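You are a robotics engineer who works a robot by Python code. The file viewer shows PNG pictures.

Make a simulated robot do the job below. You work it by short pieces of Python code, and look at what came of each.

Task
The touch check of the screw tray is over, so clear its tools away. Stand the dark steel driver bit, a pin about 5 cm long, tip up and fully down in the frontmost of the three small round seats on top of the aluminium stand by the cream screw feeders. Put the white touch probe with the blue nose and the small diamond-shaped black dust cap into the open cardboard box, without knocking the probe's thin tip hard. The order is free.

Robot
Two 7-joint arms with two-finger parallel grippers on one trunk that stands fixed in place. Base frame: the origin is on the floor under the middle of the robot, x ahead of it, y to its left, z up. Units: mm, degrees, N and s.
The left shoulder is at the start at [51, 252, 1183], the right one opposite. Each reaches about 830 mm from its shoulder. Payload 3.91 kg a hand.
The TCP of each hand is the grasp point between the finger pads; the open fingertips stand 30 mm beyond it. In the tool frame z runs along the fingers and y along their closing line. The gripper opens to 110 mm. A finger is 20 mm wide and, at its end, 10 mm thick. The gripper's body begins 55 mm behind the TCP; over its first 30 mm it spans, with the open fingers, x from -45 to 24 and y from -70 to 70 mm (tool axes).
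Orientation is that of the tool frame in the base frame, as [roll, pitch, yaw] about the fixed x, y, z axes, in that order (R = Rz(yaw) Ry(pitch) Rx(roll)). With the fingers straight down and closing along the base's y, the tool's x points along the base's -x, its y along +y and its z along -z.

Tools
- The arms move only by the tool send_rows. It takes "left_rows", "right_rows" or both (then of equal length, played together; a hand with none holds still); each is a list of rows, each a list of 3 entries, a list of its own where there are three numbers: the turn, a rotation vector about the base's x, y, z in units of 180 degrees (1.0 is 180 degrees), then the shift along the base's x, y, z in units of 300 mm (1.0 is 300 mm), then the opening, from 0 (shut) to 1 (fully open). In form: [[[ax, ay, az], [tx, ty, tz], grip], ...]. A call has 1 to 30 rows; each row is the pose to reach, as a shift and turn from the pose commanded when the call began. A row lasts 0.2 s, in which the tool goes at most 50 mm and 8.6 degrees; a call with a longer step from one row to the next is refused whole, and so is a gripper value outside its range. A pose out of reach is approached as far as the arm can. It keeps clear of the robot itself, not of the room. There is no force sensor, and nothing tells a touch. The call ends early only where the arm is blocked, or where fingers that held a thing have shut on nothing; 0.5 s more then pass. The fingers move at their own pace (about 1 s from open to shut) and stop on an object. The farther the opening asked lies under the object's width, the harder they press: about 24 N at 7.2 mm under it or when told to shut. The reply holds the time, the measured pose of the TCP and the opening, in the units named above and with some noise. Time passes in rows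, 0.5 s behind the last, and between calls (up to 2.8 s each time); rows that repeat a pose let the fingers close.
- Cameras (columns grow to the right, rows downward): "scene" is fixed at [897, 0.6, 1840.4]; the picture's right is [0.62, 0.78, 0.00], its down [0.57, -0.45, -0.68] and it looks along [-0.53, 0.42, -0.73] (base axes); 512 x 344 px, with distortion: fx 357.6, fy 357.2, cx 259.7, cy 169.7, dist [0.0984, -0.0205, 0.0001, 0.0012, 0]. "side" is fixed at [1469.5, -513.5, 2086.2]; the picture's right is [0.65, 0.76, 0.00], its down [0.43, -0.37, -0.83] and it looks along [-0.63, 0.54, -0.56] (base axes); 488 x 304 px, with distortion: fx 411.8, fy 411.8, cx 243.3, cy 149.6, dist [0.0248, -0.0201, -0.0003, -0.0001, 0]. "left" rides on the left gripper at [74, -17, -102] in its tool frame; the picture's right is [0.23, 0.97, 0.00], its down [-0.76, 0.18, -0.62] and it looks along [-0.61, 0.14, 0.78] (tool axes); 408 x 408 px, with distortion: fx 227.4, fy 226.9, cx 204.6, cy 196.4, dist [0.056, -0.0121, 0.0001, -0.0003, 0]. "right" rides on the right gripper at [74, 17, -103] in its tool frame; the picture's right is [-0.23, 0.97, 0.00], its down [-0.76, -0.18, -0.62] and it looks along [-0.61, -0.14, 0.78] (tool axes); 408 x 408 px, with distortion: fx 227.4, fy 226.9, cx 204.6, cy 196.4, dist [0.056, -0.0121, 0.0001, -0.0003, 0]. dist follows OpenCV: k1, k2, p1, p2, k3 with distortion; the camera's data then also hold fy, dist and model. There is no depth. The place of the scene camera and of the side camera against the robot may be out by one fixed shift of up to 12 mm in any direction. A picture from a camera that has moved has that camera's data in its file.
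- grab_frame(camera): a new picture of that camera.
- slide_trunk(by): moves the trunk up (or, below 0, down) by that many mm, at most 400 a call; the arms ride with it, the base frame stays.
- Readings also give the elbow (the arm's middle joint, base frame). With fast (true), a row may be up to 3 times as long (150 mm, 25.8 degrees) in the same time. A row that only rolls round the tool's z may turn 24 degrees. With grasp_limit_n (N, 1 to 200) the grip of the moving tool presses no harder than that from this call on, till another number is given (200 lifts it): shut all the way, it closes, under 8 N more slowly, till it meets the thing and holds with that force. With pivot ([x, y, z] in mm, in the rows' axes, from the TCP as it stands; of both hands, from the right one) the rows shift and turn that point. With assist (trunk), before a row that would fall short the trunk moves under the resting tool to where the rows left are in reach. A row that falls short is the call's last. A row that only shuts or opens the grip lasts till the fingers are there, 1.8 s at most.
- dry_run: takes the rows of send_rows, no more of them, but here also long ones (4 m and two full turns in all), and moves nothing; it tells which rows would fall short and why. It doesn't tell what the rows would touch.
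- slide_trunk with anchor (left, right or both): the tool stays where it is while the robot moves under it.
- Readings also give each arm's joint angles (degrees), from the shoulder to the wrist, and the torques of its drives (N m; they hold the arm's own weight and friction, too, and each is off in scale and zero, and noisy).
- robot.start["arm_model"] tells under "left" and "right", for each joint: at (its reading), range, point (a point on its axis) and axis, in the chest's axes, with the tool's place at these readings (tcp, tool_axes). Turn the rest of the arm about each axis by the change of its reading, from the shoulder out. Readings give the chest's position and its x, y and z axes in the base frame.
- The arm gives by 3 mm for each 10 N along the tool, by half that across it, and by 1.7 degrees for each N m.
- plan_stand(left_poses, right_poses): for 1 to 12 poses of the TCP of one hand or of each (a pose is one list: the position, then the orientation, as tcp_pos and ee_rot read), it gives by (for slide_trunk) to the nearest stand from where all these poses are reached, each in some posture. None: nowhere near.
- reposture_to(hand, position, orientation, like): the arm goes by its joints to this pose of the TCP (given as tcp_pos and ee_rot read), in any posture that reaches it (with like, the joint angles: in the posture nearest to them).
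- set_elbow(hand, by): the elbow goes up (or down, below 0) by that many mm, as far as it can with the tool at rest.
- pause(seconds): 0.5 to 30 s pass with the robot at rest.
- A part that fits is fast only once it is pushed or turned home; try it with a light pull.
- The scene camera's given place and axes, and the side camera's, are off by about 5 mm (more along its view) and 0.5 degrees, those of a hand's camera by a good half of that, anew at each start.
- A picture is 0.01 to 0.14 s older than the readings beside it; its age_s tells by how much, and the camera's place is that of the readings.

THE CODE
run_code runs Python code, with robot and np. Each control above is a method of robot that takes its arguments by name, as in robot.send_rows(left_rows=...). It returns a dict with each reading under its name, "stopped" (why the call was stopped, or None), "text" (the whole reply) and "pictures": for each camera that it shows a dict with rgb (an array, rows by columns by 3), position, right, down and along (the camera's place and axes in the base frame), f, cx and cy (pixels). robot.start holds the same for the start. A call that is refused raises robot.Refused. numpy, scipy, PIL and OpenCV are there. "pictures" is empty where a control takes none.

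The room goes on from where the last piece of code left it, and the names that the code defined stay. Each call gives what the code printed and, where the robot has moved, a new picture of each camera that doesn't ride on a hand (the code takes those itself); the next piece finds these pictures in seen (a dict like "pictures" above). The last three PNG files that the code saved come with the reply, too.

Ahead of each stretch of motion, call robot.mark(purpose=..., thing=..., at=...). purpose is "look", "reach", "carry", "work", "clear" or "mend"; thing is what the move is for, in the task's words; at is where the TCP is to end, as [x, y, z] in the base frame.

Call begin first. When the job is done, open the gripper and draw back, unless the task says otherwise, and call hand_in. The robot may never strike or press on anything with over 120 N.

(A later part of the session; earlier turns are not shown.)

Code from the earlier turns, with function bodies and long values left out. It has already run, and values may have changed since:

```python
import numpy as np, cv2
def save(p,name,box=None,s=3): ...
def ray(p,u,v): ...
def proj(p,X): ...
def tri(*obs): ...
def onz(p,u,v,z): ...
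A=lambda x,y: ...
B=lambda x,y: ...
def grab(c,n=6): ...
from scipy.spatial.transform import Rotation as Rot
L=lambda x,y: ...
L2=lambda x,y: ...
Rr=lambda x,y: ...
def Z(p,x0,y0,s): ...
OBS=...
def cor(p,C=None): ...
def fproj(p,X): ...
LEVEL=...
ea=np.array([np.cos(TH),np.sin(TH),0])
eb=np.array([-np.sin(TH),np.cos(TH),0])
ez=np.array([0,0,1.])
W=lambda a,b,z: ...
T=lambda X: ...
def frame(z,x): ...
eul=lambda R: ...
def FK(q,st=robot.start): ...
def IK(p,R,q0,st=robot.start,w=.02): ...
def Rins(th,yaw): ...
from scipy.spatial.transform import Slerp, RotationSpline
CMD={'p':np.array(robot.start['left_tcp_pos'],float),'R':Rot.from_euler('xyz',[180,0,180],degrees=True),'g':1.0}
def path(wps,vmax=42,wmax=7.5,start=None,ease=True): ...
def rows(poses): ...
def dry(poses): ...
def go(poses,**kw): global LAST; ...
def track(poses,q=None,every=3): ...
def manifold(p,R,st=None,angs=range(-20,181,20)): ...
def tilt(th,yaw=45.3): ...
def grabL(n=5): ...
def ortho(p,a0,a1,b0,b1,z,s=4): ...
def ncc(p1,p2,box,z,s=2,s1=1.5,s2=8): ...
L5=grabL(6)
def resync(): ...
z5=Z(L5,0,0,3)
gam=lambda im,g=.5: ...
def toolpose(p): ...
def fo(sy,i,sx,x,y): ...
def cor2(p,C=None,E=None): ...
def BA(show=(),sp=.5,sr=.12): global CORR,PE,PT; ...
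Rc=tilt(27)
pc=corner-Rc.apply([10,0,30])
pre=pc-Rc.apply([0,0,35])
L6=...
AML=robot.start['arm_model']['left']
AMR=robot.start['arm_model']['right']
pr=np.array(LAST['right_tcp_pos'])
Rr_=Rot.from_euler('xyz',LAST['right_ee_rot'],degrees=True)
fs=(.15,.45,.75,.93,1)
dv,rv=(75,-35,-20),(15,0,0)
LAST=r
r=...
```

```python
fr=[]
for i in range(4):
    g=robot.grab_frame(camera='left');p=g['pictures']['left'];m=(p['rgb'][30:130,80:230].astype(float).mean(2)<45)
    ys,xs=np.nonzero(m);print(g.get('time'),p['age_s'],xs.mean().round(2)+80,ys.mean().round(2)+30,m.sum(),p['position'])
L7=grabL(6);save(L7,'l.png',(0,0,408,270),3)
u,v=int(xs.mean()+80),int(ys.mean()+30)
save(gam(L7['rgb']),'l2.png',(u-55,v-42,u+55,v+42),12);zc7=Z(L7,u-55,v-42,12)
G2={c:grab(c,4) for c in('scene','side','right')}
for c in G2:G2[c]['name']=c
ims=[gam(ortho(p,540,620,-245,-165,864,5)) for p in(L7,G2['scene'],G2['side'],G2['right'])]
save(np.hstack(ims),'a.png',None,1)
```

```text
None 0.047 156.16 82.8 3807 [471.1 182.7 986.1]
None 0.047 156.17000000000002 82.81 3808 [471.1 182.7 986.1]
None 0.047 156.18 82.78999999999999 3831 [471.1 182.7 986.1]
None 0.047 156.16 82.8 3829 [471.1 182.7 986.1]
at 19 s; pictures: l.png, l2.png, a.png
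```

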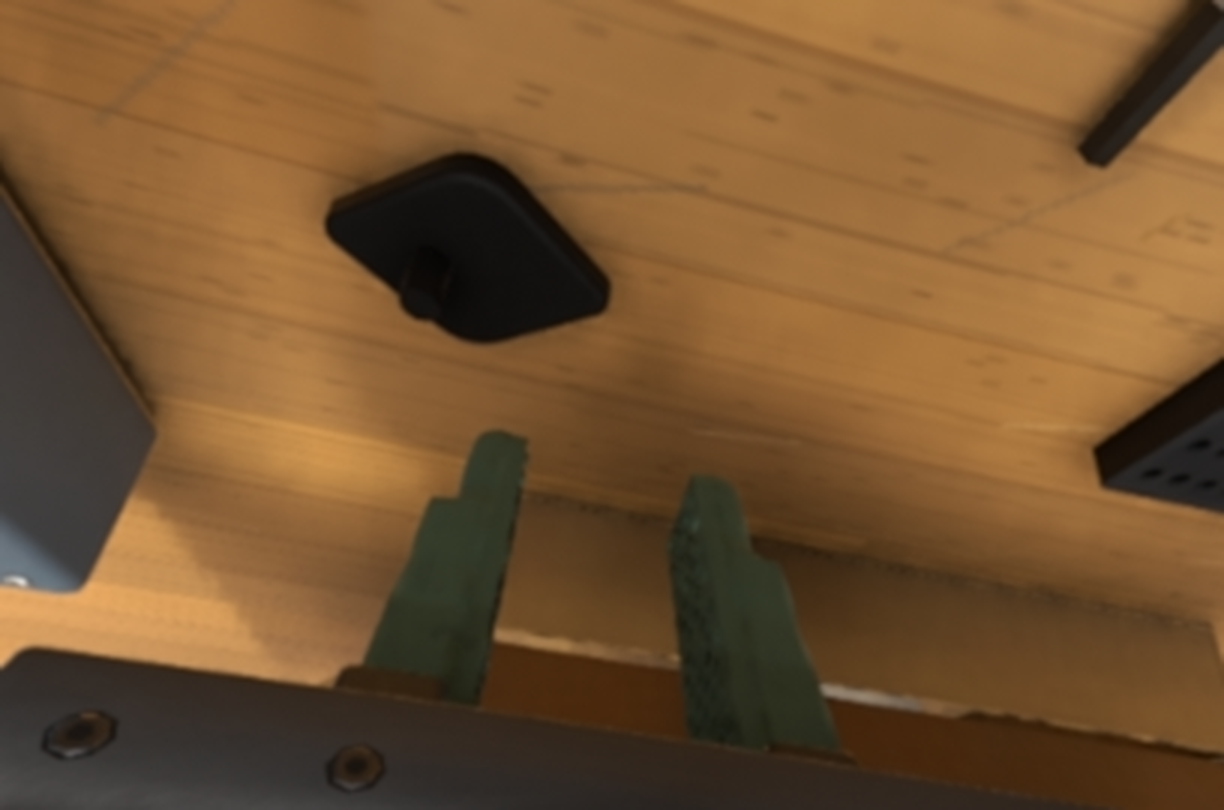

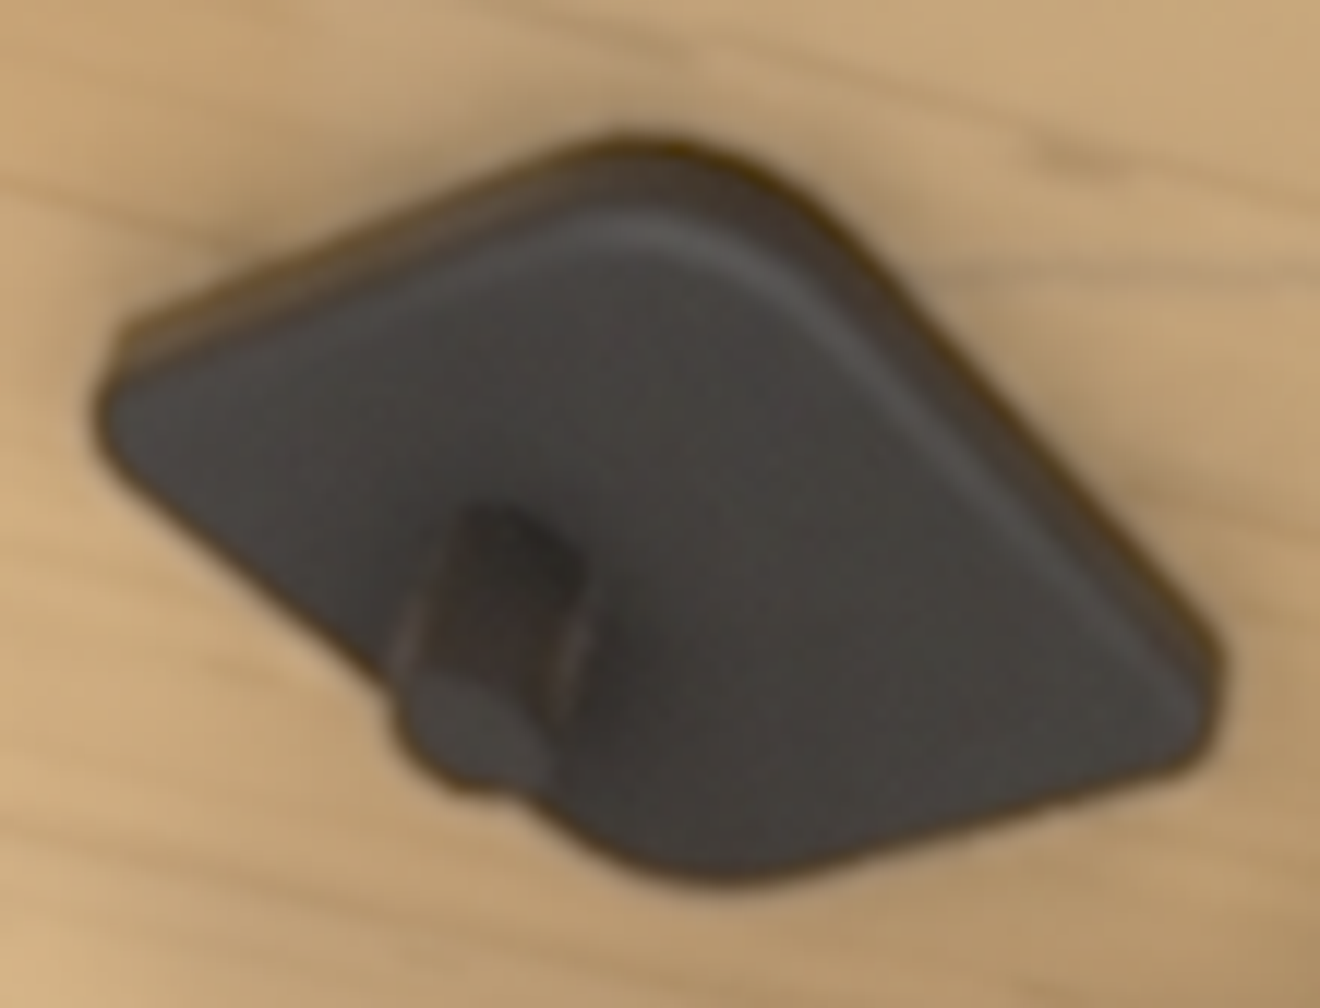

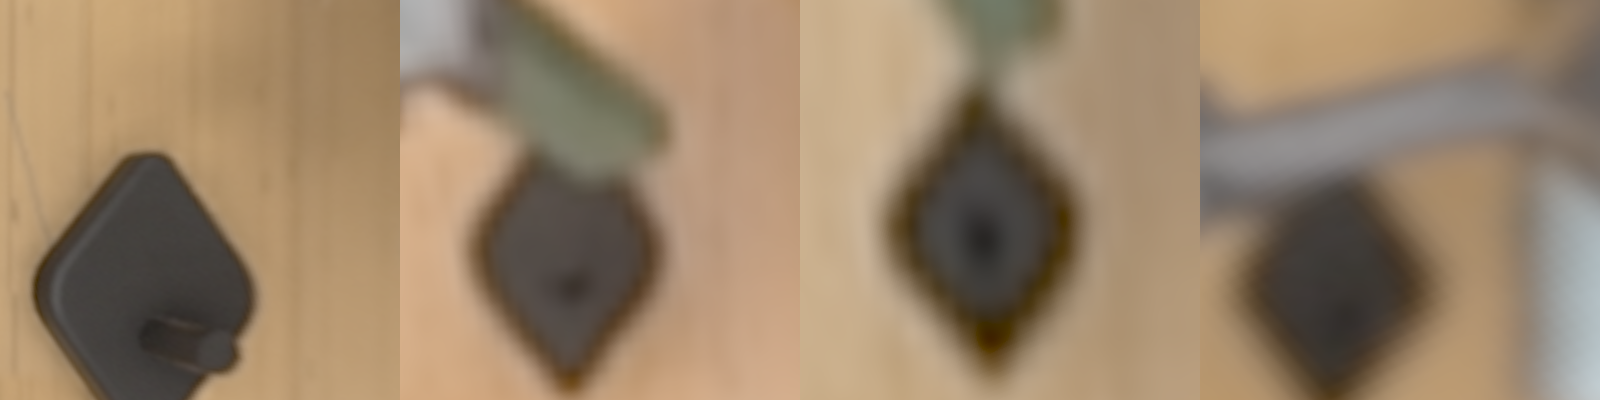

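```python
LAST=robot.pause(seconds=0.5);print(LAST['time'],LAST['left_tcp_pos'])
_=robot.grab_frame(camera='left')
L7=grabL(6);save(L7,'l.png',(0,0,408,270),3)
G2={c:grab(c,4) for c in('scene','side','right')}
for c in G2:G2[c]['name']=c
ims=[gam(ortho(p,525,605,-270,-190,864,5)) for p in(L7,G2['scene'],G2['side'],G2['right'])]
save(np.hstack(ims),'a.png',None,1)
```

```text
19.9 [536.2, 274.5, 928.0]
at 20 s; pictures: scene, side, l.png, a.png
```

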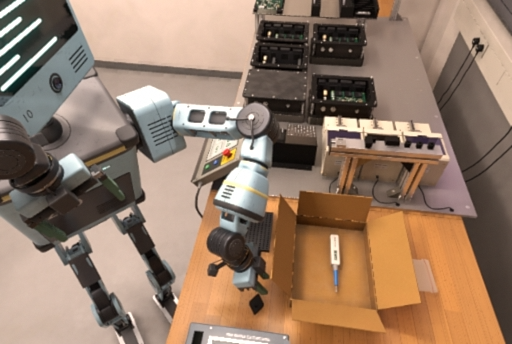

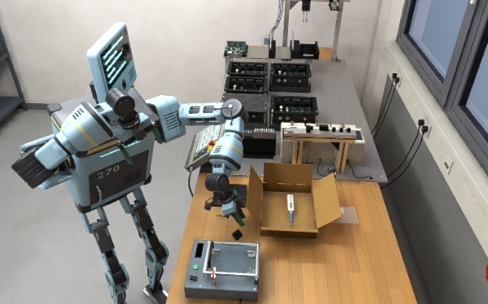

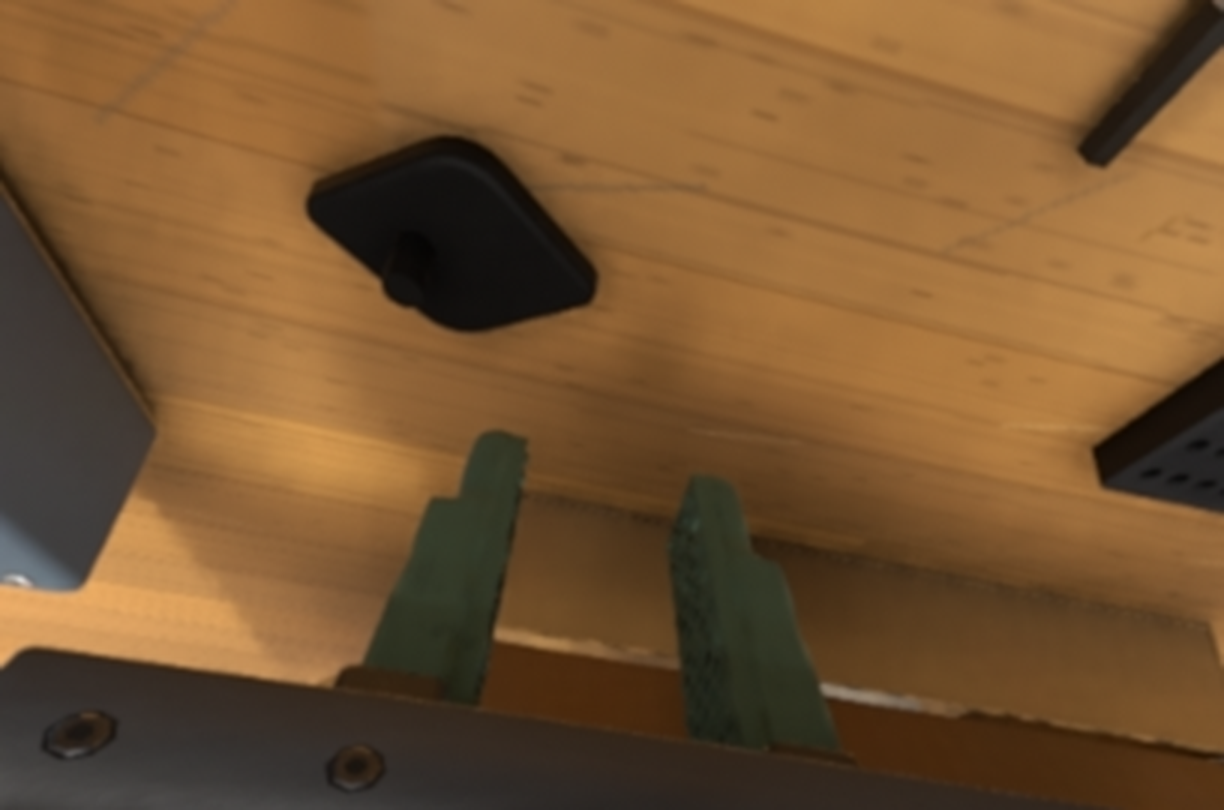

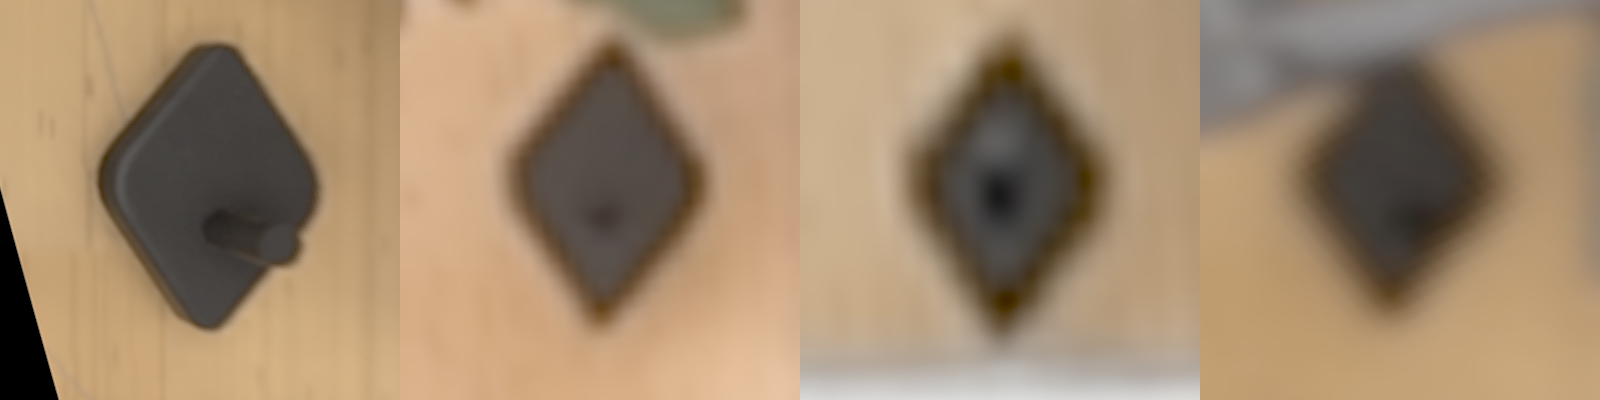

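```python
def ortho(p,a0,a1,b0,b1,z,s=4):
    q=cor2(p);aa,bb=np.meshgrid(a0+np.arange(int(round((a1-a0)*s)))/s,b1-np.arange(int(round((b1-b0)*s)))/s)
    X=aa[...,None]*ea+bb[...,None]*eb+z*ez
    uv=fproj(q,X.reshape(-1,3)).astype(np.float32)
    return cv2.remap(np.asarray(p['rgb'],np.float32),uv[0].reshape(aa.shape),uv[1].reshape(aa.shape),cv2.INTER_CUBIC).clip(0,255)
def bp(im,s1=1.5,s2=7):
    g=np.log(im.mean(2)+5).astype(np.float32);return cv2.GaussianBlur(g,(0,0),s1)-cv2.GaussianBlur(g,(0,0),s2)
def match(p1,p2,a,b,z,h=9,m=4,s=3):
    o1=ortho(p1,a-h,a+h,b-h,b+h,z,s);o2=ortho(p2,a-h-m,a+h+m,b-h-m,b+h+m,z,s)
    if o1.sum(2).min()==0 or o2.sum(2).min()==0: return None
    c=cv2.matchTemplate(bp(o2),bp(o1),cv2.TM_CCOEFF_NORMED);j,i=np.unravel_index(c.argmax(),c.shape)
    if not(0<i<c.shape[1]-1 and 0<j<c.shape[0]-1):return None
    cx=2*c[j,i]-c[j,i-1]-c[j,i+1];cy=2*c[j,i]-c[j-1,i]-c[j+1,i]
    da=(i+(c[j,i+1]-c[j,i-1])/2/cx)/s-m;db=-((j+(c[j+1,i]-c[j-1,i])/2/cy)/s-m)
    return c[j,i],min(cx,cy),da,db
tab=[]
for a in range(505,600,14):
    for b in range(-195,-75,14):
        if abs(b+122)<18 and a<535 or (a>560 and b<-145): continue
        ms=[match(L7,p,a,b,859) for p in(L5,L6)]
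        if all(m and m[0]>.85 and m[1]>.012 for m in ms):
            k=f't{a}_{b}';tab.append(k)
            OBS[k]=[(L7,*fproj(cor2(L7),W(a,b,859)))]+[(p,*fproj(cor2(p),W(a+m[2],b+m[3],859))) for p,m in zip((L5,L6),ms)]
print(len(tab))
z6=Z(L6,0,0,3);z7=Z(L7,0,0,3)
OBS['mat FR']+=[z6(883,406),z7(1102,486)];OBS['mat BR'].append(z6(1125,524));OBS['fix screw2']+=[z6(53,319)];OBS['boxrim NL'].append(z6(408,442))
OBS['bit ring'].append(z6(962,82));OBS['bit butt']+=[z6(889,164),z7(1092,159)]
LEVEL[-1]+=tab
BA(show=['bit tip','bit butt','bit ring','cap','mat FL','mat FR','scr1','scr3','h1']+tab)
print([tri(*[(cor2(p),u,v) for p,u,v in OBS[k]])[0][2] for k in tab])
save(gam(ortho(L7,535,605,-262,-192,865,14)),'a.png',None,1)
```

```text
4
scene [  0.42  -0.16  -0.41  -8.36  -3.84 -11.27] [0.19 0.16 0.14 3.4  3.81 2.1 ]
side [0.04 0.26 0.23 0.21 0.14 3.56] [0.15 0.14 0.15 4.63 4.82 3.87]
left [ 0.24  0.27  0.12  1.98 -1.91  3.15] [0.13 0.13 0.1  0.39 0.36 0.39]
right [-0.12  0.09  0.08  2.42  0.6   3.27] [0.18 0.19 0.16 2.03 1.96 1.83]
 pose [ 209.8  299.1 1379.6] [-0.01  0.04  0.18 -0.11  0.13 -0.05]
 pose [ 507.7  253.1 1022.4] [-0.08 -0.02 -0.01  0.19 -0.51 -0.17]
 pose [ 512.1  253.6 1009.4] [ 0.03  0.11  0.01 -0.34 -0.07  0.21]
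 pose [536.2 274.5 928. ] [-0.    0.07  0.07 -0.77  0.33  0.03]
 pose [ 334.8  386.1 1059.1] [ 0.09 -0.03 -0.    0.21  0.23  0.3 ]
 pose [338.7 386.8 907. ] [-0.04 -0.08 -0.03  0.74 -0.19 -0.29]
bit tip [417.8 246.9 863.8] [ 469.4 -123.3  863.8] [0.8 0.8 1.1] [0.3, 0.3, 0.3, 0.1]
bit butt [454.1 283.8 862.9] [ 521.1 -123.1  862.9] [0.4 0.7 1. ] [0.2, 0.1, 0.3, 0.7, 0.1, 0.2, 0.2]
bit ring [437.4 267.5 863.8] [ 497.8 -122.7  863.8] [0.5 0.6 1.1] [0.6, 0.6, 0.2, 0.1, 0.4, 0.3]
cap [551.2 293.8 862.2] [ 596.6 -185.2  862.2] [0.7 0.9 1.4] [0.2, 0.3, 0.5, 0.3]
mat FL [353.3 271.5 869.9] [441.5 -60.2 869.9] [0.5 0.5 0.8] [0.4, 0.5, 0.2, 0.3, 0.6, 0.2]
mat FR [455.  374.1 870.1] [586.  -60.3 870.1] [0.5 0.8 0.8] [0.2, 0.3, 0.1, 0.1, 0.3, 0.3, 0.3]
scr1 [403.2 469.6 857.5] [617.4  43.7 857.5] [0.6 1.  1.2] [0.6, 0.3]
scr3 [286.3 277.9 857. ] [399.   -8.1 857. ] [0.9 0.7 1.2] [0.6, 0.3]
h1 [354.2 281.7 869.9] [449.4 -53.6 869.9] [0.6 0.6 1. ] [0.1, 0.0]
t533_-181 [502.8 252.8 857.3] [ 533.4 -179.6  857.3] [0.5 0.7 1.3] [0.1, 0.1, 0.1]
t533_-153 [482.7 272.8 857.2] [ 533.4 -151.2  857.2] [0.5 0.8 1.3] [0.1, 0.1, 0.1]
t575_-111 [482.4 332.9 857.3] [ 575.9 -108.7  857.3] [0.5 1.2 1.2] [0.2, 0.1, 0.2]
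t575_-97 [472.3 342.7 857.4] [575.8 -94.6 857.4] [0.5 1.2 1.2] [0.2, 0.2, 0.2]
[np.float64(857.6), np.float64(856.7), np.float64(857.6), np.float64(858.0)]
at 20 s; pictures: a.png
```

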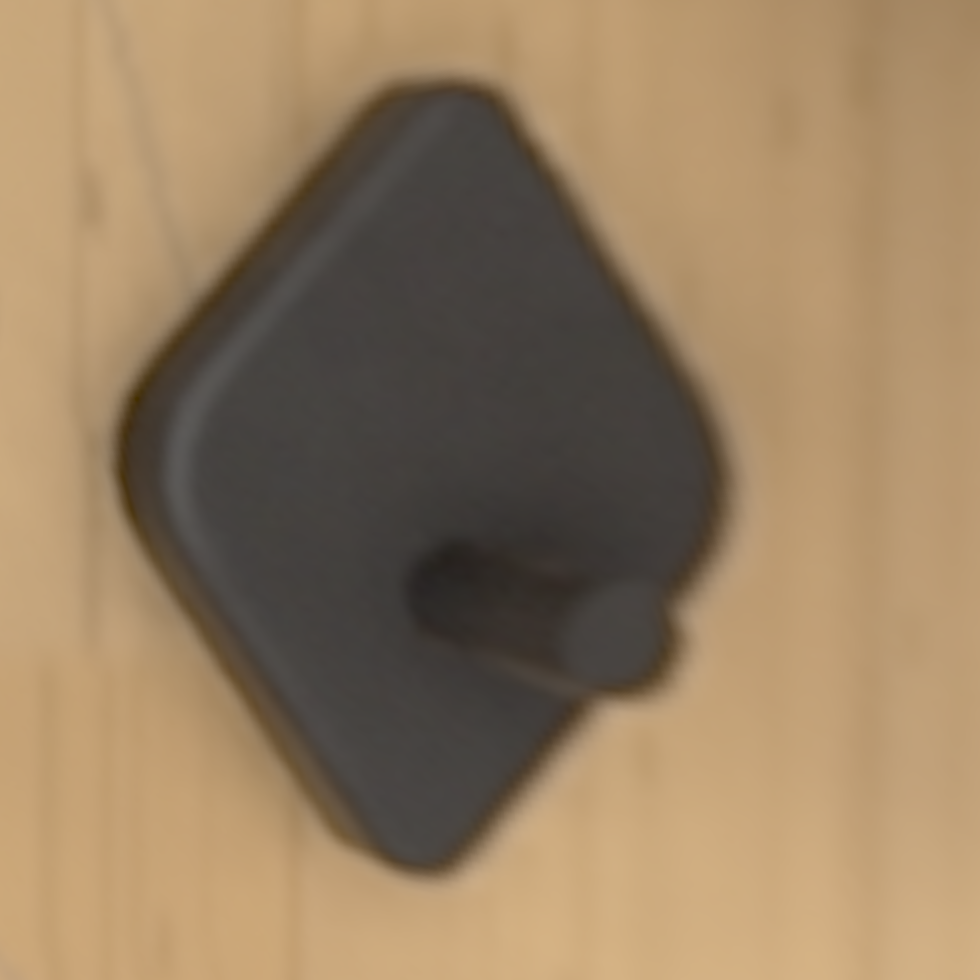

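```python
Rc2=tilt(18)
pc=W(561,-234.6,865.3)-Rc2.apply([10,0,30]);print(T(pc))
robot.mark(purpose="reach",thing="black dust cap",at=[float(v) for v in pc])
ps=path([(pc+ez*19+eb*5-ea*2,tilt(20),.3),(pc,Rc2,.27)],vmax=22,wmax=5)
for p,R,g in ps: print(T(p+R.apply([10,0,30])))
d=dry(ps)
if 'every row' in d['text']:
    r=go(ps)
    if r['stopped']:resync()
    L8=grabL(4);save(gam(L8['rgb'],.7),'l.png',(0,0,408,270),3);print(toolpose(L8)[0]-CMD['p'])
```

```text
[ 561.2 -234.6  896.9]
[ 573.5 -198.1  896.7]
[ 566.  -213.3  893.9]
[ 560.4 -227.5  886.6]
[ 560.6 -233.6  871.8]
[ 561.  -234.6  865.3]
every row is in reach
n 5 stopped None t 21.3 pos [560.6, 232.4, 899.5] T [ 559.5 -235.   899.5] err [-0.9 -1.5  2.6] rerr [-0.07 -0.07  0.07] w 30.6
 q [-60.7, 146.7, 61.8, 93.3, -103.4, 70.7, -70.2] tq [17.71, 0.45, 5.88, -0.27, -0.14, -0.21, 0.05] elbow [342.5, 413.3, 1203.9] chest [32.1, -0.4, 1188.8]
[ 0.06144955 -0.47530258  3.21327474]
at 21 s; pictures: scene, side, l.png
```

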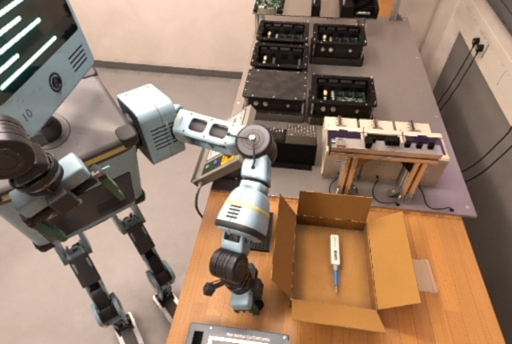

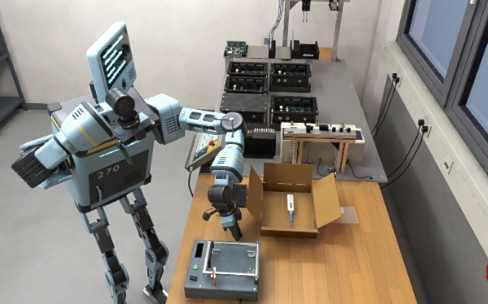

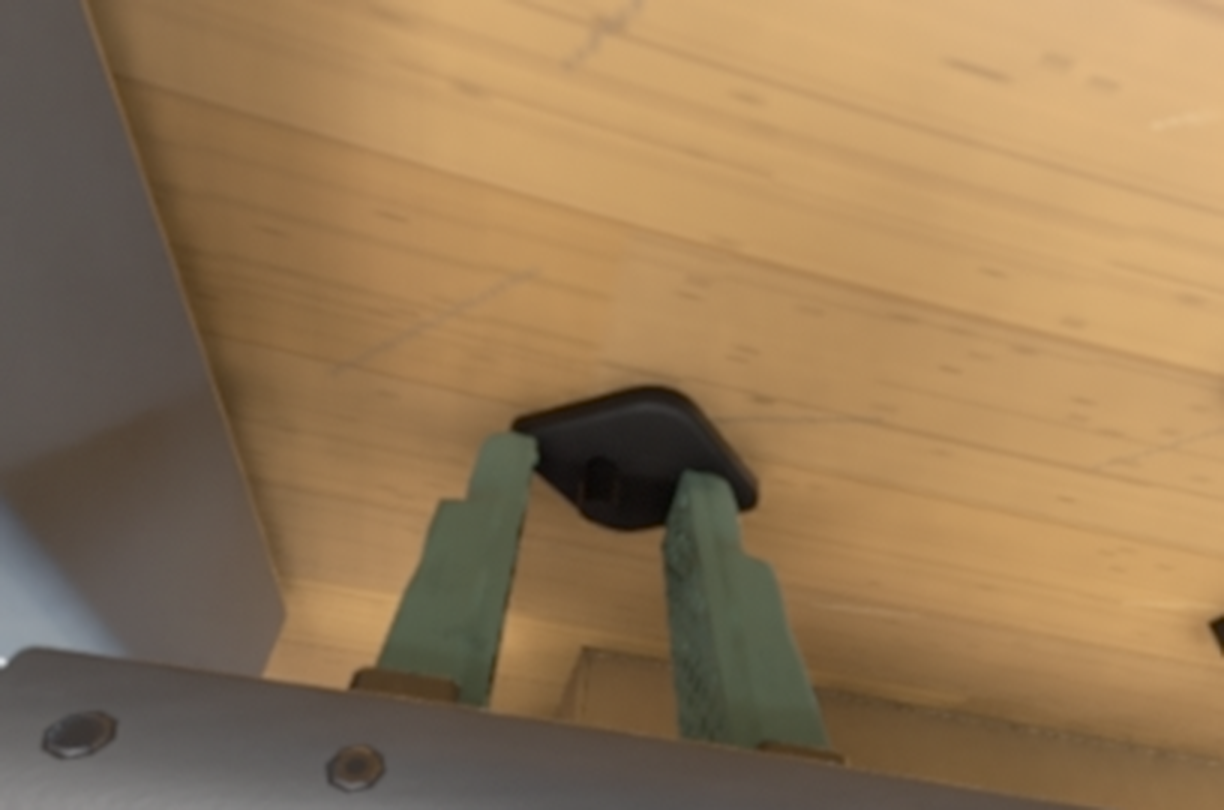

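```python
r=go([(CMD['p'],CMD['R'],0.)],grasp_limit_n=20)
L9=grabL(4);save(gam(L9['rgb'],.7),'l.png',(0,0,408,270),3);print(toolpose(L9)[0]-CMD['p'])
Rd=tilt(18,135.3);sl=Slerp([0,1],Rot.concatenate([Rc2,Rd]))
pd=W(724,-55,pc[2]+4.5)
ps=path([(W(552,-228,935),Rc2,0),(W(535,-205,1010),sl(.05),0),(W(560,-165,1068),sl(.3),0),(W(650,-100,1076),sl(.68),0),(W(718,-58,1030),sl(.95),0),(W(724,-55,950),Rd,0),(pd+ez*8,Rd,0)],vmax=38,wmax=8)+[(pd,Rd,0.)]
track(ps);d=dry(ps)
```

```text
n 1 stopped None t 22.5 pos [560.9, 232.1, 899.7] T [ 559.5 -235.4  899.7] err [-0.6 -1.8  2.8] rerr [-0.07 -0.07  0.07] w 6.9
 q [-60.6, 146.6, 61.7, 93.5, -103.5, 70.5, -70.0] tq [17.4, 0.02, 5.29, 0.1, 0.17, -0.11, 0.08] elbow [342.5, 413.3, 1203.9] chest [32.3, -0.6, 1188.7]
[-0.49542478 -0.23062723  1.49683058]
0 [ 556.  -231.4  918.1] [ -59.  146.   62.   96. -102.   72.  -70.] 0.0 elbow [ 534.8   52.  1215.2]
3 [ 535.  -202.3 1018.8] [-47. 141.  66. 105. -94.  84. -64.] 0.0 elbow [ 532.8   86.4 1267.1]
6 [ 566.4 -159.1 1069.5] [-42. 137.  66. 102. -86.  93. -51.] 0.0 elbow [ 531.   117.5 1285.9]
9 [ 628.5 -114.3 1075.6] [-41. 133.  64.  91. -84.  97. -42.] 0.0 elbow [ 533.8  140.4 1279.5]
12 [ 701.5  -67.7 1053.3] [-45. 131.  61.  75. -83.  98. -37.] 0.0 elbow [ 539.1  144.2 1260.5]
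15 [723.9 -55.1 960.9] [-56. 133.  60.  66. -82.  90. -30.] 0.0 elbow [ 546.4  127.6 1217.3]
18 [724.  -55.  901.4] [-63. 135.  59.  63. -83.  84. -30.] 0.0 elbow [ 547.6  115.9 1189.2]
every row is in reach
at 23 s; pictures: scene, side, l.png
```

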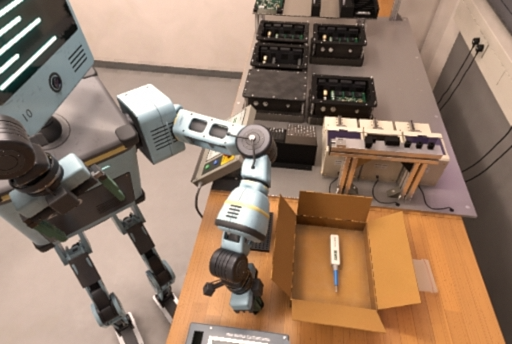

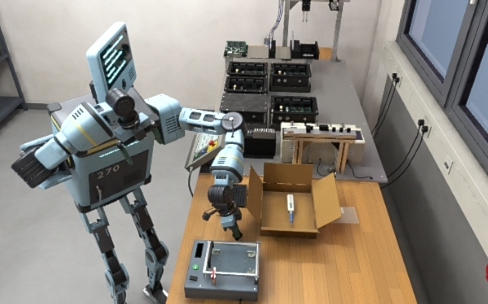

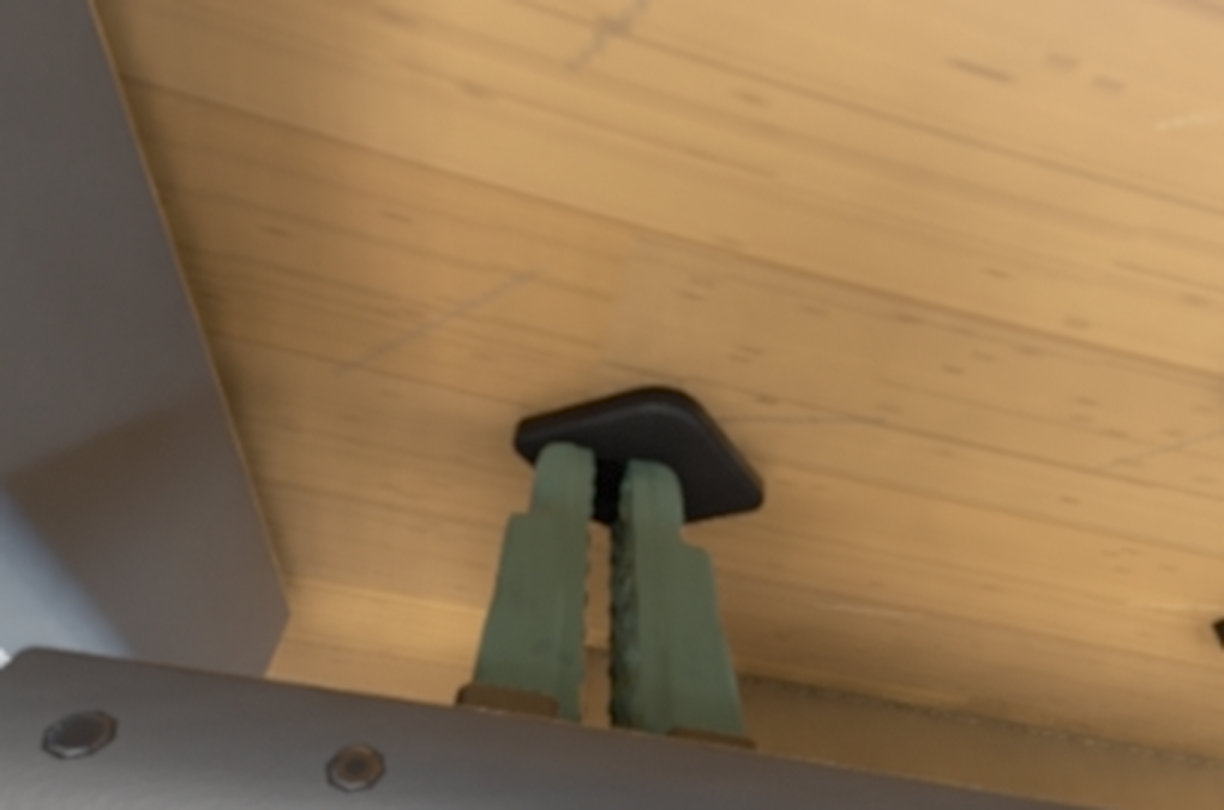

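```python
pd=W(724,-55,pc[2]+6)
ps[-1]=(pd,Rd,0.)
robot.mark(purpose="carry",thing="black dust cap",at=[float(v) for v in pd])
r=go(ps)
if r['stopped']:resync()
L10=grabL(3);save(gam(L10['rgb'],.7),'l.png',(0,0,408,270),3);print(toolpose(L10)[0]-CMD['p'])
save(gam(ortho(L6,465,530,-135,-110,862.5,18),.7),'a.png',None,1)
save(gam(ortho(L7,465,530,-135,-110,862.5,18),.7),'b.png',None,1)
```

```text
n 19 stopped None t 26.8 pos [547.6, 476.6, 902.8] T [723.9 -54.  902.8] err [-0.8  0.7 -0.1] rerr [ 0.14  0.14 -0.2 ] w 6.9
 q [-60.9, 135.1, 55.6, 63.0, -80.6, 82.4, -29.7] tq [19.67, 0.94, 5.33, -1.89, -0.21, 0.14, 0.07] elbow [303.6, 469.3, 1200.7] chest [32.5, -0.3, 1188.9]
[0.57674096 0.86674985 0.52744069]
at 27 s; pictures: scene, side, l.png, a.png, b.png
```

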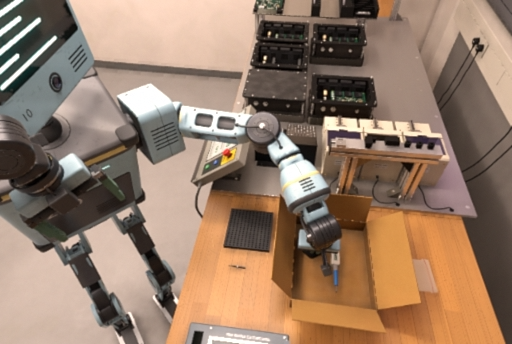

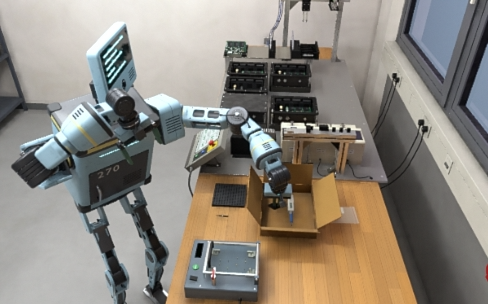

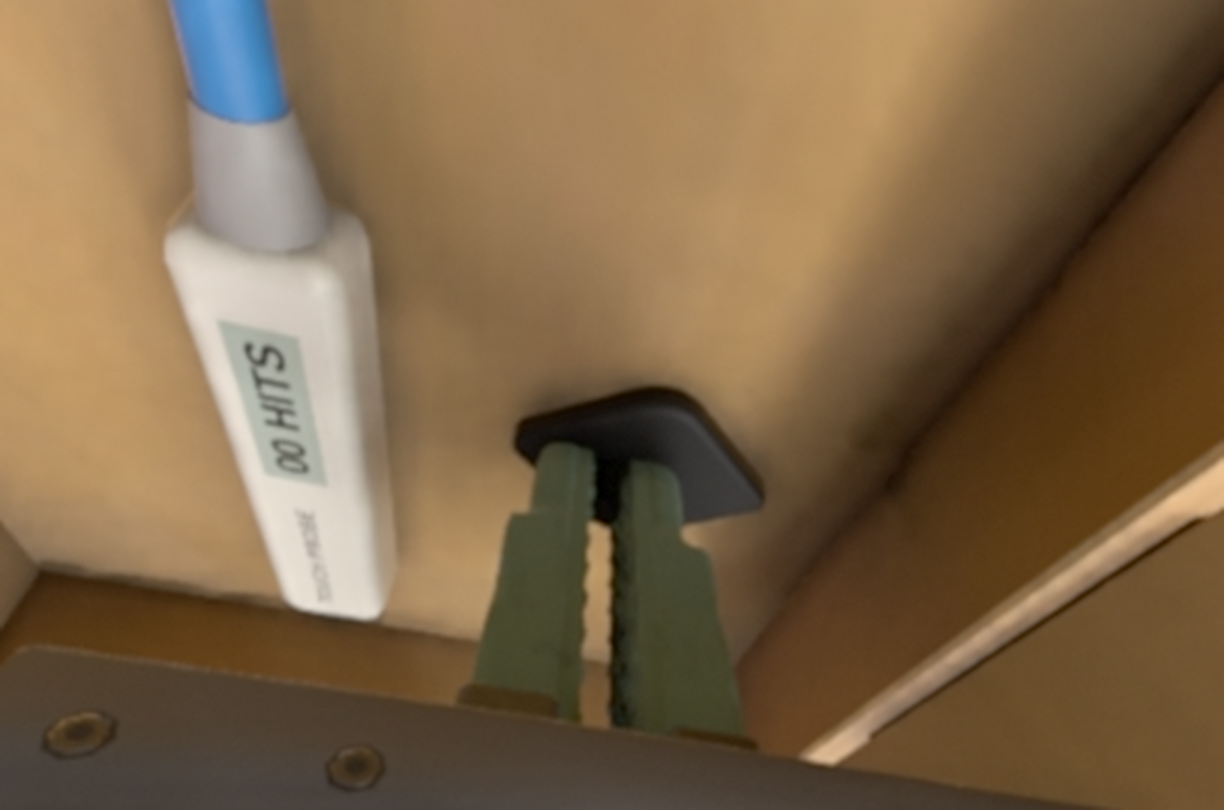

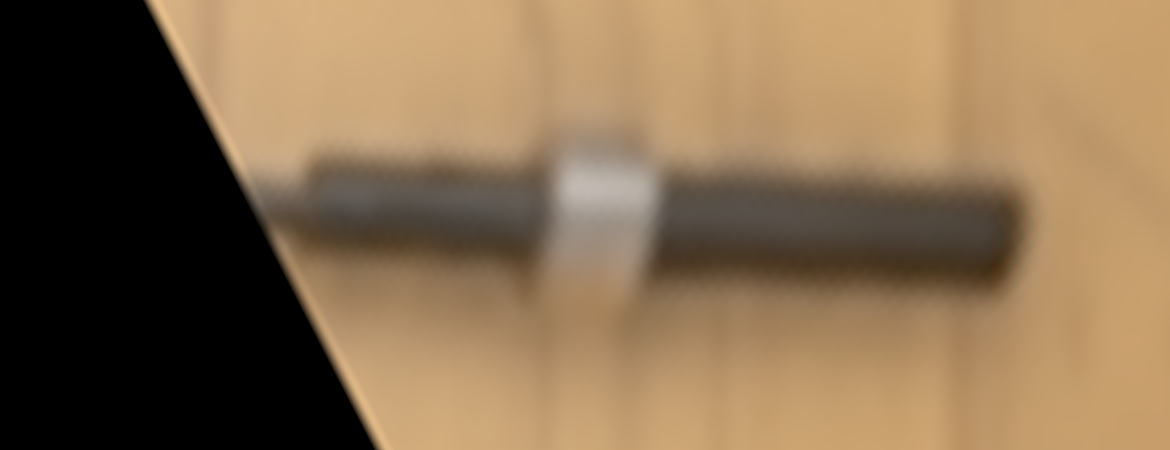

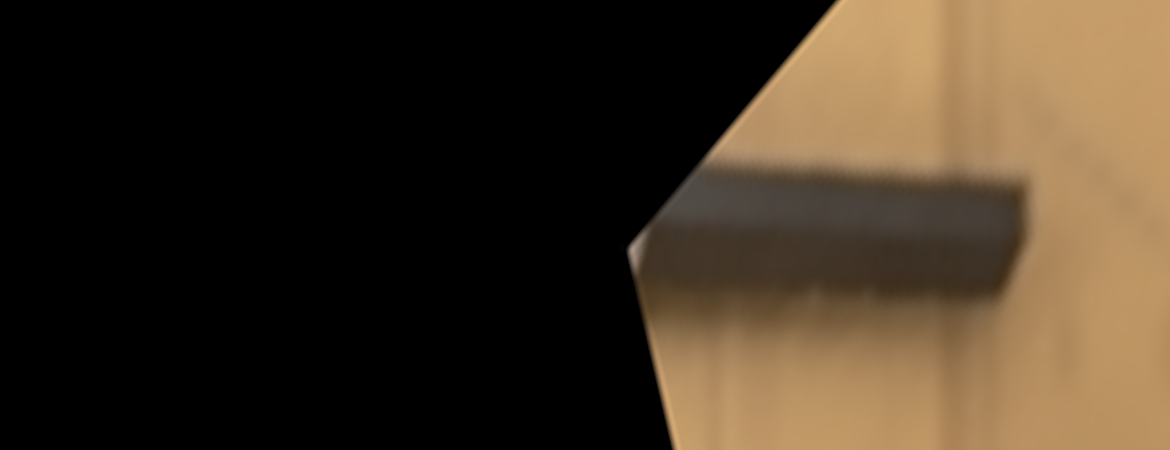

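```python
z8=Z(L8,0,0,3)
OBS['scr4']=[z7(101,122),z8(333,375)];OBS['scr5']=[z7(708,189),z8(881,420),z6(675,125),z5(655,115)];LEVEL[-1]+=['scr4','scr5']
BA(show=['scr4','scr5'])
tab2=[]
for a in range(485,600,10):
    for b in range(-290,-140,10):
        if abs(a-567)<38 and abs(b+227)<45 or (a>560 and b<-190): continue
        m=match(L7,L8,a,b,857.5,h=8)
        if m and m[0]>.85 and m[1]>.008:
            k=f'u{a}_{b}';tab2.append(k);OBS[k]=[(L7,*fproj(cor2(L7),W(a,b,857.5))),(L8,*fproj(cor2(L8),W(a+m[2],b+m[3],857.5)))]
            for p in(L5,L6):
                m=match(L7,p,a,b,857.5,h=8)
                if m and m[0]>.85 and m[1]>.006: OBS[k].append((p,*fproj(cor2(p),W(a+m[2],b+m[3],857.5))))
LEVEL[-1]+=tab2
BA(show=['bit tip','bit butt','bit ring','mat FR']+tab2,sp=.6,sr=.1)
print([float(tri(*[(cor2(p),u,v) for p,u,v in OBS[k]])[0][2]) for k in tab+tab2])
save(np.hstack([gam(ortho(p,535,605,-262,-192,866,10)) for p in(L7,L8)]),'a.png',None,1)
```

```text
scene [  0.4   -0.17  -0.44  -8.13  -4.03 -11.58] [0.19 0.16 0.14 3.4  3.81 2.07]
side [ 0.03  0.25  0.2   0.65 -0.19  3.17] [0.15 0.14 0.15 4.62 4.81 3.83]
left [ 0.22  0.28  0.07  1.98 -1.96  3.06] [0.12 0.12 0.1  0.38 0.35 0.4 ]
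right [-0.15  0.1   0.05  2.39  0.77  3.07] [0.18 0.19 0.16 2.03 1.98 1.82]
 pose [ 209.8  299.1 1379.6] [-0.    0.03  0.18 -0.12  0.13 -0.04]
 pose [ 507.7  253.1 1022.4] [-0.07 -0.06 -0.01  0.29 -0.48 -0.11]
 pose [ 512.1  253.6 1009.4] [ 0.04  0.07  0.03 -0.11 -0.1   0.3 ]
 pose [536.2 274.5 928. ] [-0.    0.04  0.03 -0.6   0.26  0.18]
 pose [ 334.8  386.1 1059.1] [ 0.08 -0.05 -0.    0.27  0.21  0.3 ]
 pose [338.7 386.8 907. ] [-0.04 -0.09 -0.04  0.86 -0.18 -0.35]
 pose [560.6 232.4 899.5] [-0.01  0.09  0.05 -0.6   0.09 -0.28]
scr4 [606.3 195.7 857.1] [ 565.6 -293.3  857.1] [1.3 0.5 1.1] [0.2, 0.1]
scr5 [511.9 260.  857.6] [ 544.9 -181.   857.6] [0.5 0.7 1.1] [0.5, 0.1, 1.3, 0.4]
scene [  0.4   -0.16  -0.41  -8.35  -4.04 -11.29] [0.19 0.16 0.14 3.4  3.81 2.11]
side [ 0.03  0.26  0.23  0.19 -0.19  3.67] [0.15 0.14 0.15 4.61 4.81 3.88]
left [ 0.24  0.26  0.08  2.03 -1.92  3.14] [0.12 0.12 0.1  0.36 0.34 0.39]
right [-0.14  0.09  0.07  2.4   0.74  3.2 ] [0.18 0.19 0.16 2.03 1.97 1.84]
 pose [ 209.8  299.1 1379.6] [ 0.    0.02  0.15 -0.16  0.23 -0.06]
 pose [ 507.7  253.1 1022.4] [-0.05 -0.04 -0.01  0.29 -0.68 -0.09]
 pose [ 512.1  253.6 1009.4] [ 0.03  0.07  0.01 -0.27 -0.17  0.41]
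 pose [536.2 274.5 928. ] [-0.01  0.02  0.01 -0.8   0.24  0.24]
 pose [ 334.8  386.1 1059.1] [ 0.06 -0.03  0.    0.39  0.29  0.36]
 pose [338.7 386.8 907. ] [-0.03 -0.05 -0.03  1.04 -0.28 -0.31]
 pose [560.6 232.4 899.5] [-0.01  0.03  0.02 -0.47  0.23 -0.55]
bit tip [418.1 246.8 864. ] [ 469.5 -123.6  864. ] [0.8 0.8 1.1] [0.3, 0.4, 0.3, 0.1]
bit butt [454.3 283.7 863. ] [ 521.2 -123.4  863. ] [0.4 0.7 1. ] [0.2, 0.1, 0.3, 0.7, 0.1, 0.1, 0.2]
bit ring [437.6 267.4 863.9] [ 497.9 -123.   863.9] [0.4 0.6 1.1] [0.5, 0.6, 0.2, 0.1, 0.5, 0.3]
mat FR [455.3 374.1 870.1] [586.1 -60.5 870.1] [0.4 0.8 0.8] [0.3, 0.3, 0.1, 0.1, 0.3, 0.3, 0.3]
u535_-180 [504.1 253.8 857.5] [ 535.  -179.9  857.5] [0.5 0.7 1.1] [0.0, 0.1, 0.0, 0.1]
u535_-170 [497.  260.9 857.3] [ 535.1 -169.7  857.3] [0.4 0.7 1.1] [0.2, 0.0, 0.1, 0.2]
u535_-150 [482.8 274.7 857.7] [ 534.9 -149.9  857.7] [0.4 0.8 1.1] [0.1, 0.2, 0.1, 0.2]
u555_-280 [589.2 197.5 857.5] [ 554.8 -279.9  857.5] [1.1 0.5 1.1] [0.2, 0.2]
[857.1, 856.5, 857.6, 858.0, 857.5, 857.2, 858.0, 857.7]
at 27 s; pictures: a.png
```

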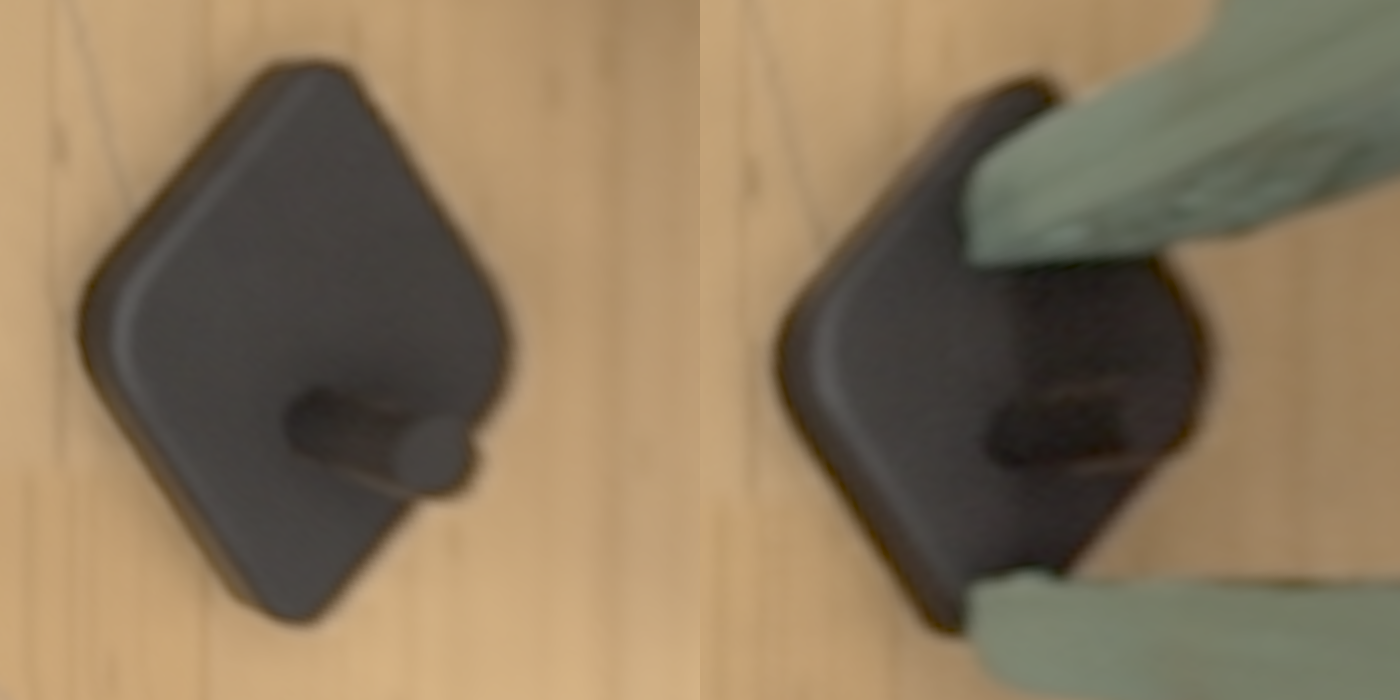

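```python
S=PT['seat1'];print(S,T(S))
for th in(30,35):
    R=tilt(th);print('bit',th);manifold(W(483,-123,858)-R.apply([10,0,30]),R,angs=range(50,81,5))
    for yaw in(55,70):
        R=Rins(th,yaw);print('ins',th,yaw);manifold(S+ez*20-R.apply([8,0,26]),R,angs=range(0,91,30))
```

```text
[ 529.30452299  847.19694594 1109.77774582] [ 974.5  219.7 1109.8]
bit 30
wrist dist 337.0 wrist [ 381.7 -123.  1053.5]
   55 elbow [ 531.   59. 1253.] [[-49, 146, 41, 128, -122, 74, -34], [-49, 146, 41, 128, 58, -74, 146]]
   60 elbow [ 538.   72. 1234.] [[-53, 143, 46, 128, -123, 78, -36], [-53, 143, 46, 128, 57, -78, 144]]
   65 elbow [ 543.   85. 1215.] [[-57, 140, 51, 128, -125, 82, -39], [-57, 140, 51, 128, 55, -82, 141]]
   70 elbow [ 546.   97. 1195.] [[-62, 138, 56, 128, -126, 86, -41], [-62, 138, 56, 128, 54, -86, 139]]
   80 elbow [ 547.  118. 1152.] [[108, 46, -111, 128, 50, -93, 133]]
ins 30 55
wrist dist 575.0 wrist [ 786.2  187.5 1230.8]
   0 elbow [ 502.  164. 1350.] [[-20, 141, -35, 64, -67, 5, 70], [-20, 141, -35, 64, 113, -5, -110]]
   30 elbow [ 498.  236. 1331.] [[-11, 128, -15, 64, -100, 21, 78], [-11, 128, -15, 64, 80, -21, -102]]
   60 elbow [ 498.  288. 1279.] [[-10, 113, 10, 64, -116, 36, 67], [-10, 113, 10, 64, 64, -36, -113]]
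   90 elbow [ 503.  308. 1207.] [[-44, 100, 68, 64, -132, 50, 54], [-44, 100, 68, 64, 48, -50, -126]]
ins 30 70
wrist dist 588.0 wrist [ 800.9  139.8 1230.8]
   0 elbow [ 511.  140. 1336.] [[-26, 143, -29, 58, -73, 22, 85], [-26, 143, -29, 58, 107, -22, -95]]
   30 elbow [ 512.  205. 1319.] [[-20, 130, -6, 58, -100, 37, 86], [-20, 130, -6, 58, 80, -37, -94]]
   60 elbow [ 516.  252. 1272.] [[-24, 116, 24, 58, -121, 51, 79], [-24, 116, 24, 58, 59, -51, -101]]
   90 elbow [ 522.  270. 1207.] [[-53, 107, 78, 58, -141, 63, 67], [-53, 107, 78, 58, 39, -63, -113]]
bit 35
wrist dist 333.0 wrist [ 365.  -123.  1043.9]
   60 elbow [ 535.   58. 1227.] [[-55, 146, 46, 128, -127, 83, -32], [-55, 146, 46, 128, 53, -84, 148]]
   65 elbow [ 540.   71. 1208.] [[-59, 143, 51, 128, -129, 87, -35], [-59, 143, 51, 128, 51, -87, 145]]
   70 elbow [ 544.   83. 1188.] [[-63, 140, 56, 128, -130, 91, -38], [-63, 140, 56, 128, 50, -91, 142]]
   80 elbow [ 545.  106. 1146.] [[107, 44, -112, 128, 45, -98, 136]]
ins 35 55
wrist dist 586.0 wrist [ 795.6  189.1 1247.1]
   0 elbow [ 504.  165. 1346.] [[-21, 141, -34, 59, -21, 11, 23], [-21, 141, -34, 59, 159, -11, -157]]
   30 elbow [ 501.  230. 1329.] [[-13, 128, -14, 59, -78, 24, 56], [-13, 128, -14, 59, 101, -24, -124]]
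   60 elbow [ 502.  279. 1281.] [[-12, 114, 13, 59, -104, 39, 56], [-12, 114, 13, 59, 76, -39, -124]]
   90 elbow [ 508.  297. 1216.] [[-41, 103, 67, 59, -124, 53, 47], [-41, 103, 67, 59, 56, -53, -133]]
ins 35 70
wrist dist 598.0 wrist [ 809.6  143.8 1247.1]
   0 elbow [ 513.  142. 1332.] [[-26, 143, -28, 54, -53, 25, 64], [-26, 143, -28, 54, 127, -25, -116]]
   30 elbow [ 514.  201. 1317.] [[-21, 130, -5, 54, -87, 38, 74], [-21, 130, -5, 54, 93, -38, -106]]
   60 elbow [ 519.  244. 1274.] [[-25, 118, 26, 54, -111, 52, 70], [-25, 118, 26, 54, 69, -52, -110]]
   90 elbow [ 525.  260. 1216.] [[-51, 109, 76, 54, -133, 64, 62], [-51, 109, 76, 54, 47, -64, -118]]
at 27 s; pictures: none, as the robot has not moved
```

```python
robot.mark(purpose="clear",thing="black dust cap",at=[float(v) for v in W(722,-58,990)])
r=go([(CMD['p'],CMD['R'],.25)])
Rb=tilt(33);sl=Slerp([0,1],Rot.concatenate([Rd,Rb]))
pb=W(483,-123.3,858)-Rb.apply([10,0,30])
ps=path([(W(724,-60,960),Rd,.25),(W(705,-68,1040),sl(.1),.25),(W(640,-90,1070),sl(.4),.25),(W(555,-112,1052),sl(.72),.25),(W(488,-122,995),sl(.95),.25),(pb+ez*42,Rb,.25)],vmax=40,wmax=8)
d=dry(ps+[(pb,Rb,.25)])
if 'every row' in d['text']:
    robot.mark(purpose="reach",thing="dark steel driver bit",at=[float(v) for v in pb])
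    r=go(ps)
    if r['stopped']:resync()
    _=robot.grab_frame(camera='left')
    L11=grabL(8);save(L11,'l.png',(0,0,408,270),3);print(toolpose(L11)[0]-CMD['p'])
    u,v=fproj(cor(L11),PT['bit ring']);u,v=int(u),int(v);print(u,v)
    save(gam(L11['rgb'],.8),'l2.png',(u-40,v-40,u+40,v+40),14);zb11=Z(L11,u-40,v-40,14)
```

```text
n 1 stopped None t 27.3 pos [547.6, 476.6, 902.8] T [723.9 -54.  902.8] err [-0.8  0.7 -0.1] rerr [ 0.14  0.14 -0.2 ] w 27.7
 q [-60.9, 135.1, 55.6, 63.0, -80.6, 82.3, -29.7] tq [19.93, 1.4, 5.54, -1.91, -0.16, 0.25, 0.03] elbow [307.0, 468.3, 1192.3] chest [32.4, -0.4, 1188.9]
every row is in reach
n 16 stopped None t 31.0 pos [421.2, 251.6, 930.9] T [ 475.1 -122.4  930.9] err [-0.6  0.7  0.3] rerr [-0.14  0.14  0.1 ] w 27.7
 q [-50.0, 142.1, 49.7, 130.8, -120.2, 84.1, -37.2] tq [15.7, 0.56, 5.58, 0.71, -0.25, 0.32, 0.01] elbow [321.7, 441.6, 1253.1] chest [32.4, 1.0, 1190.4]
[1.6268209  0.21158751 0.18738794]
207 117
at 31 s; pictures: scene, side, l.png, l2.png
```

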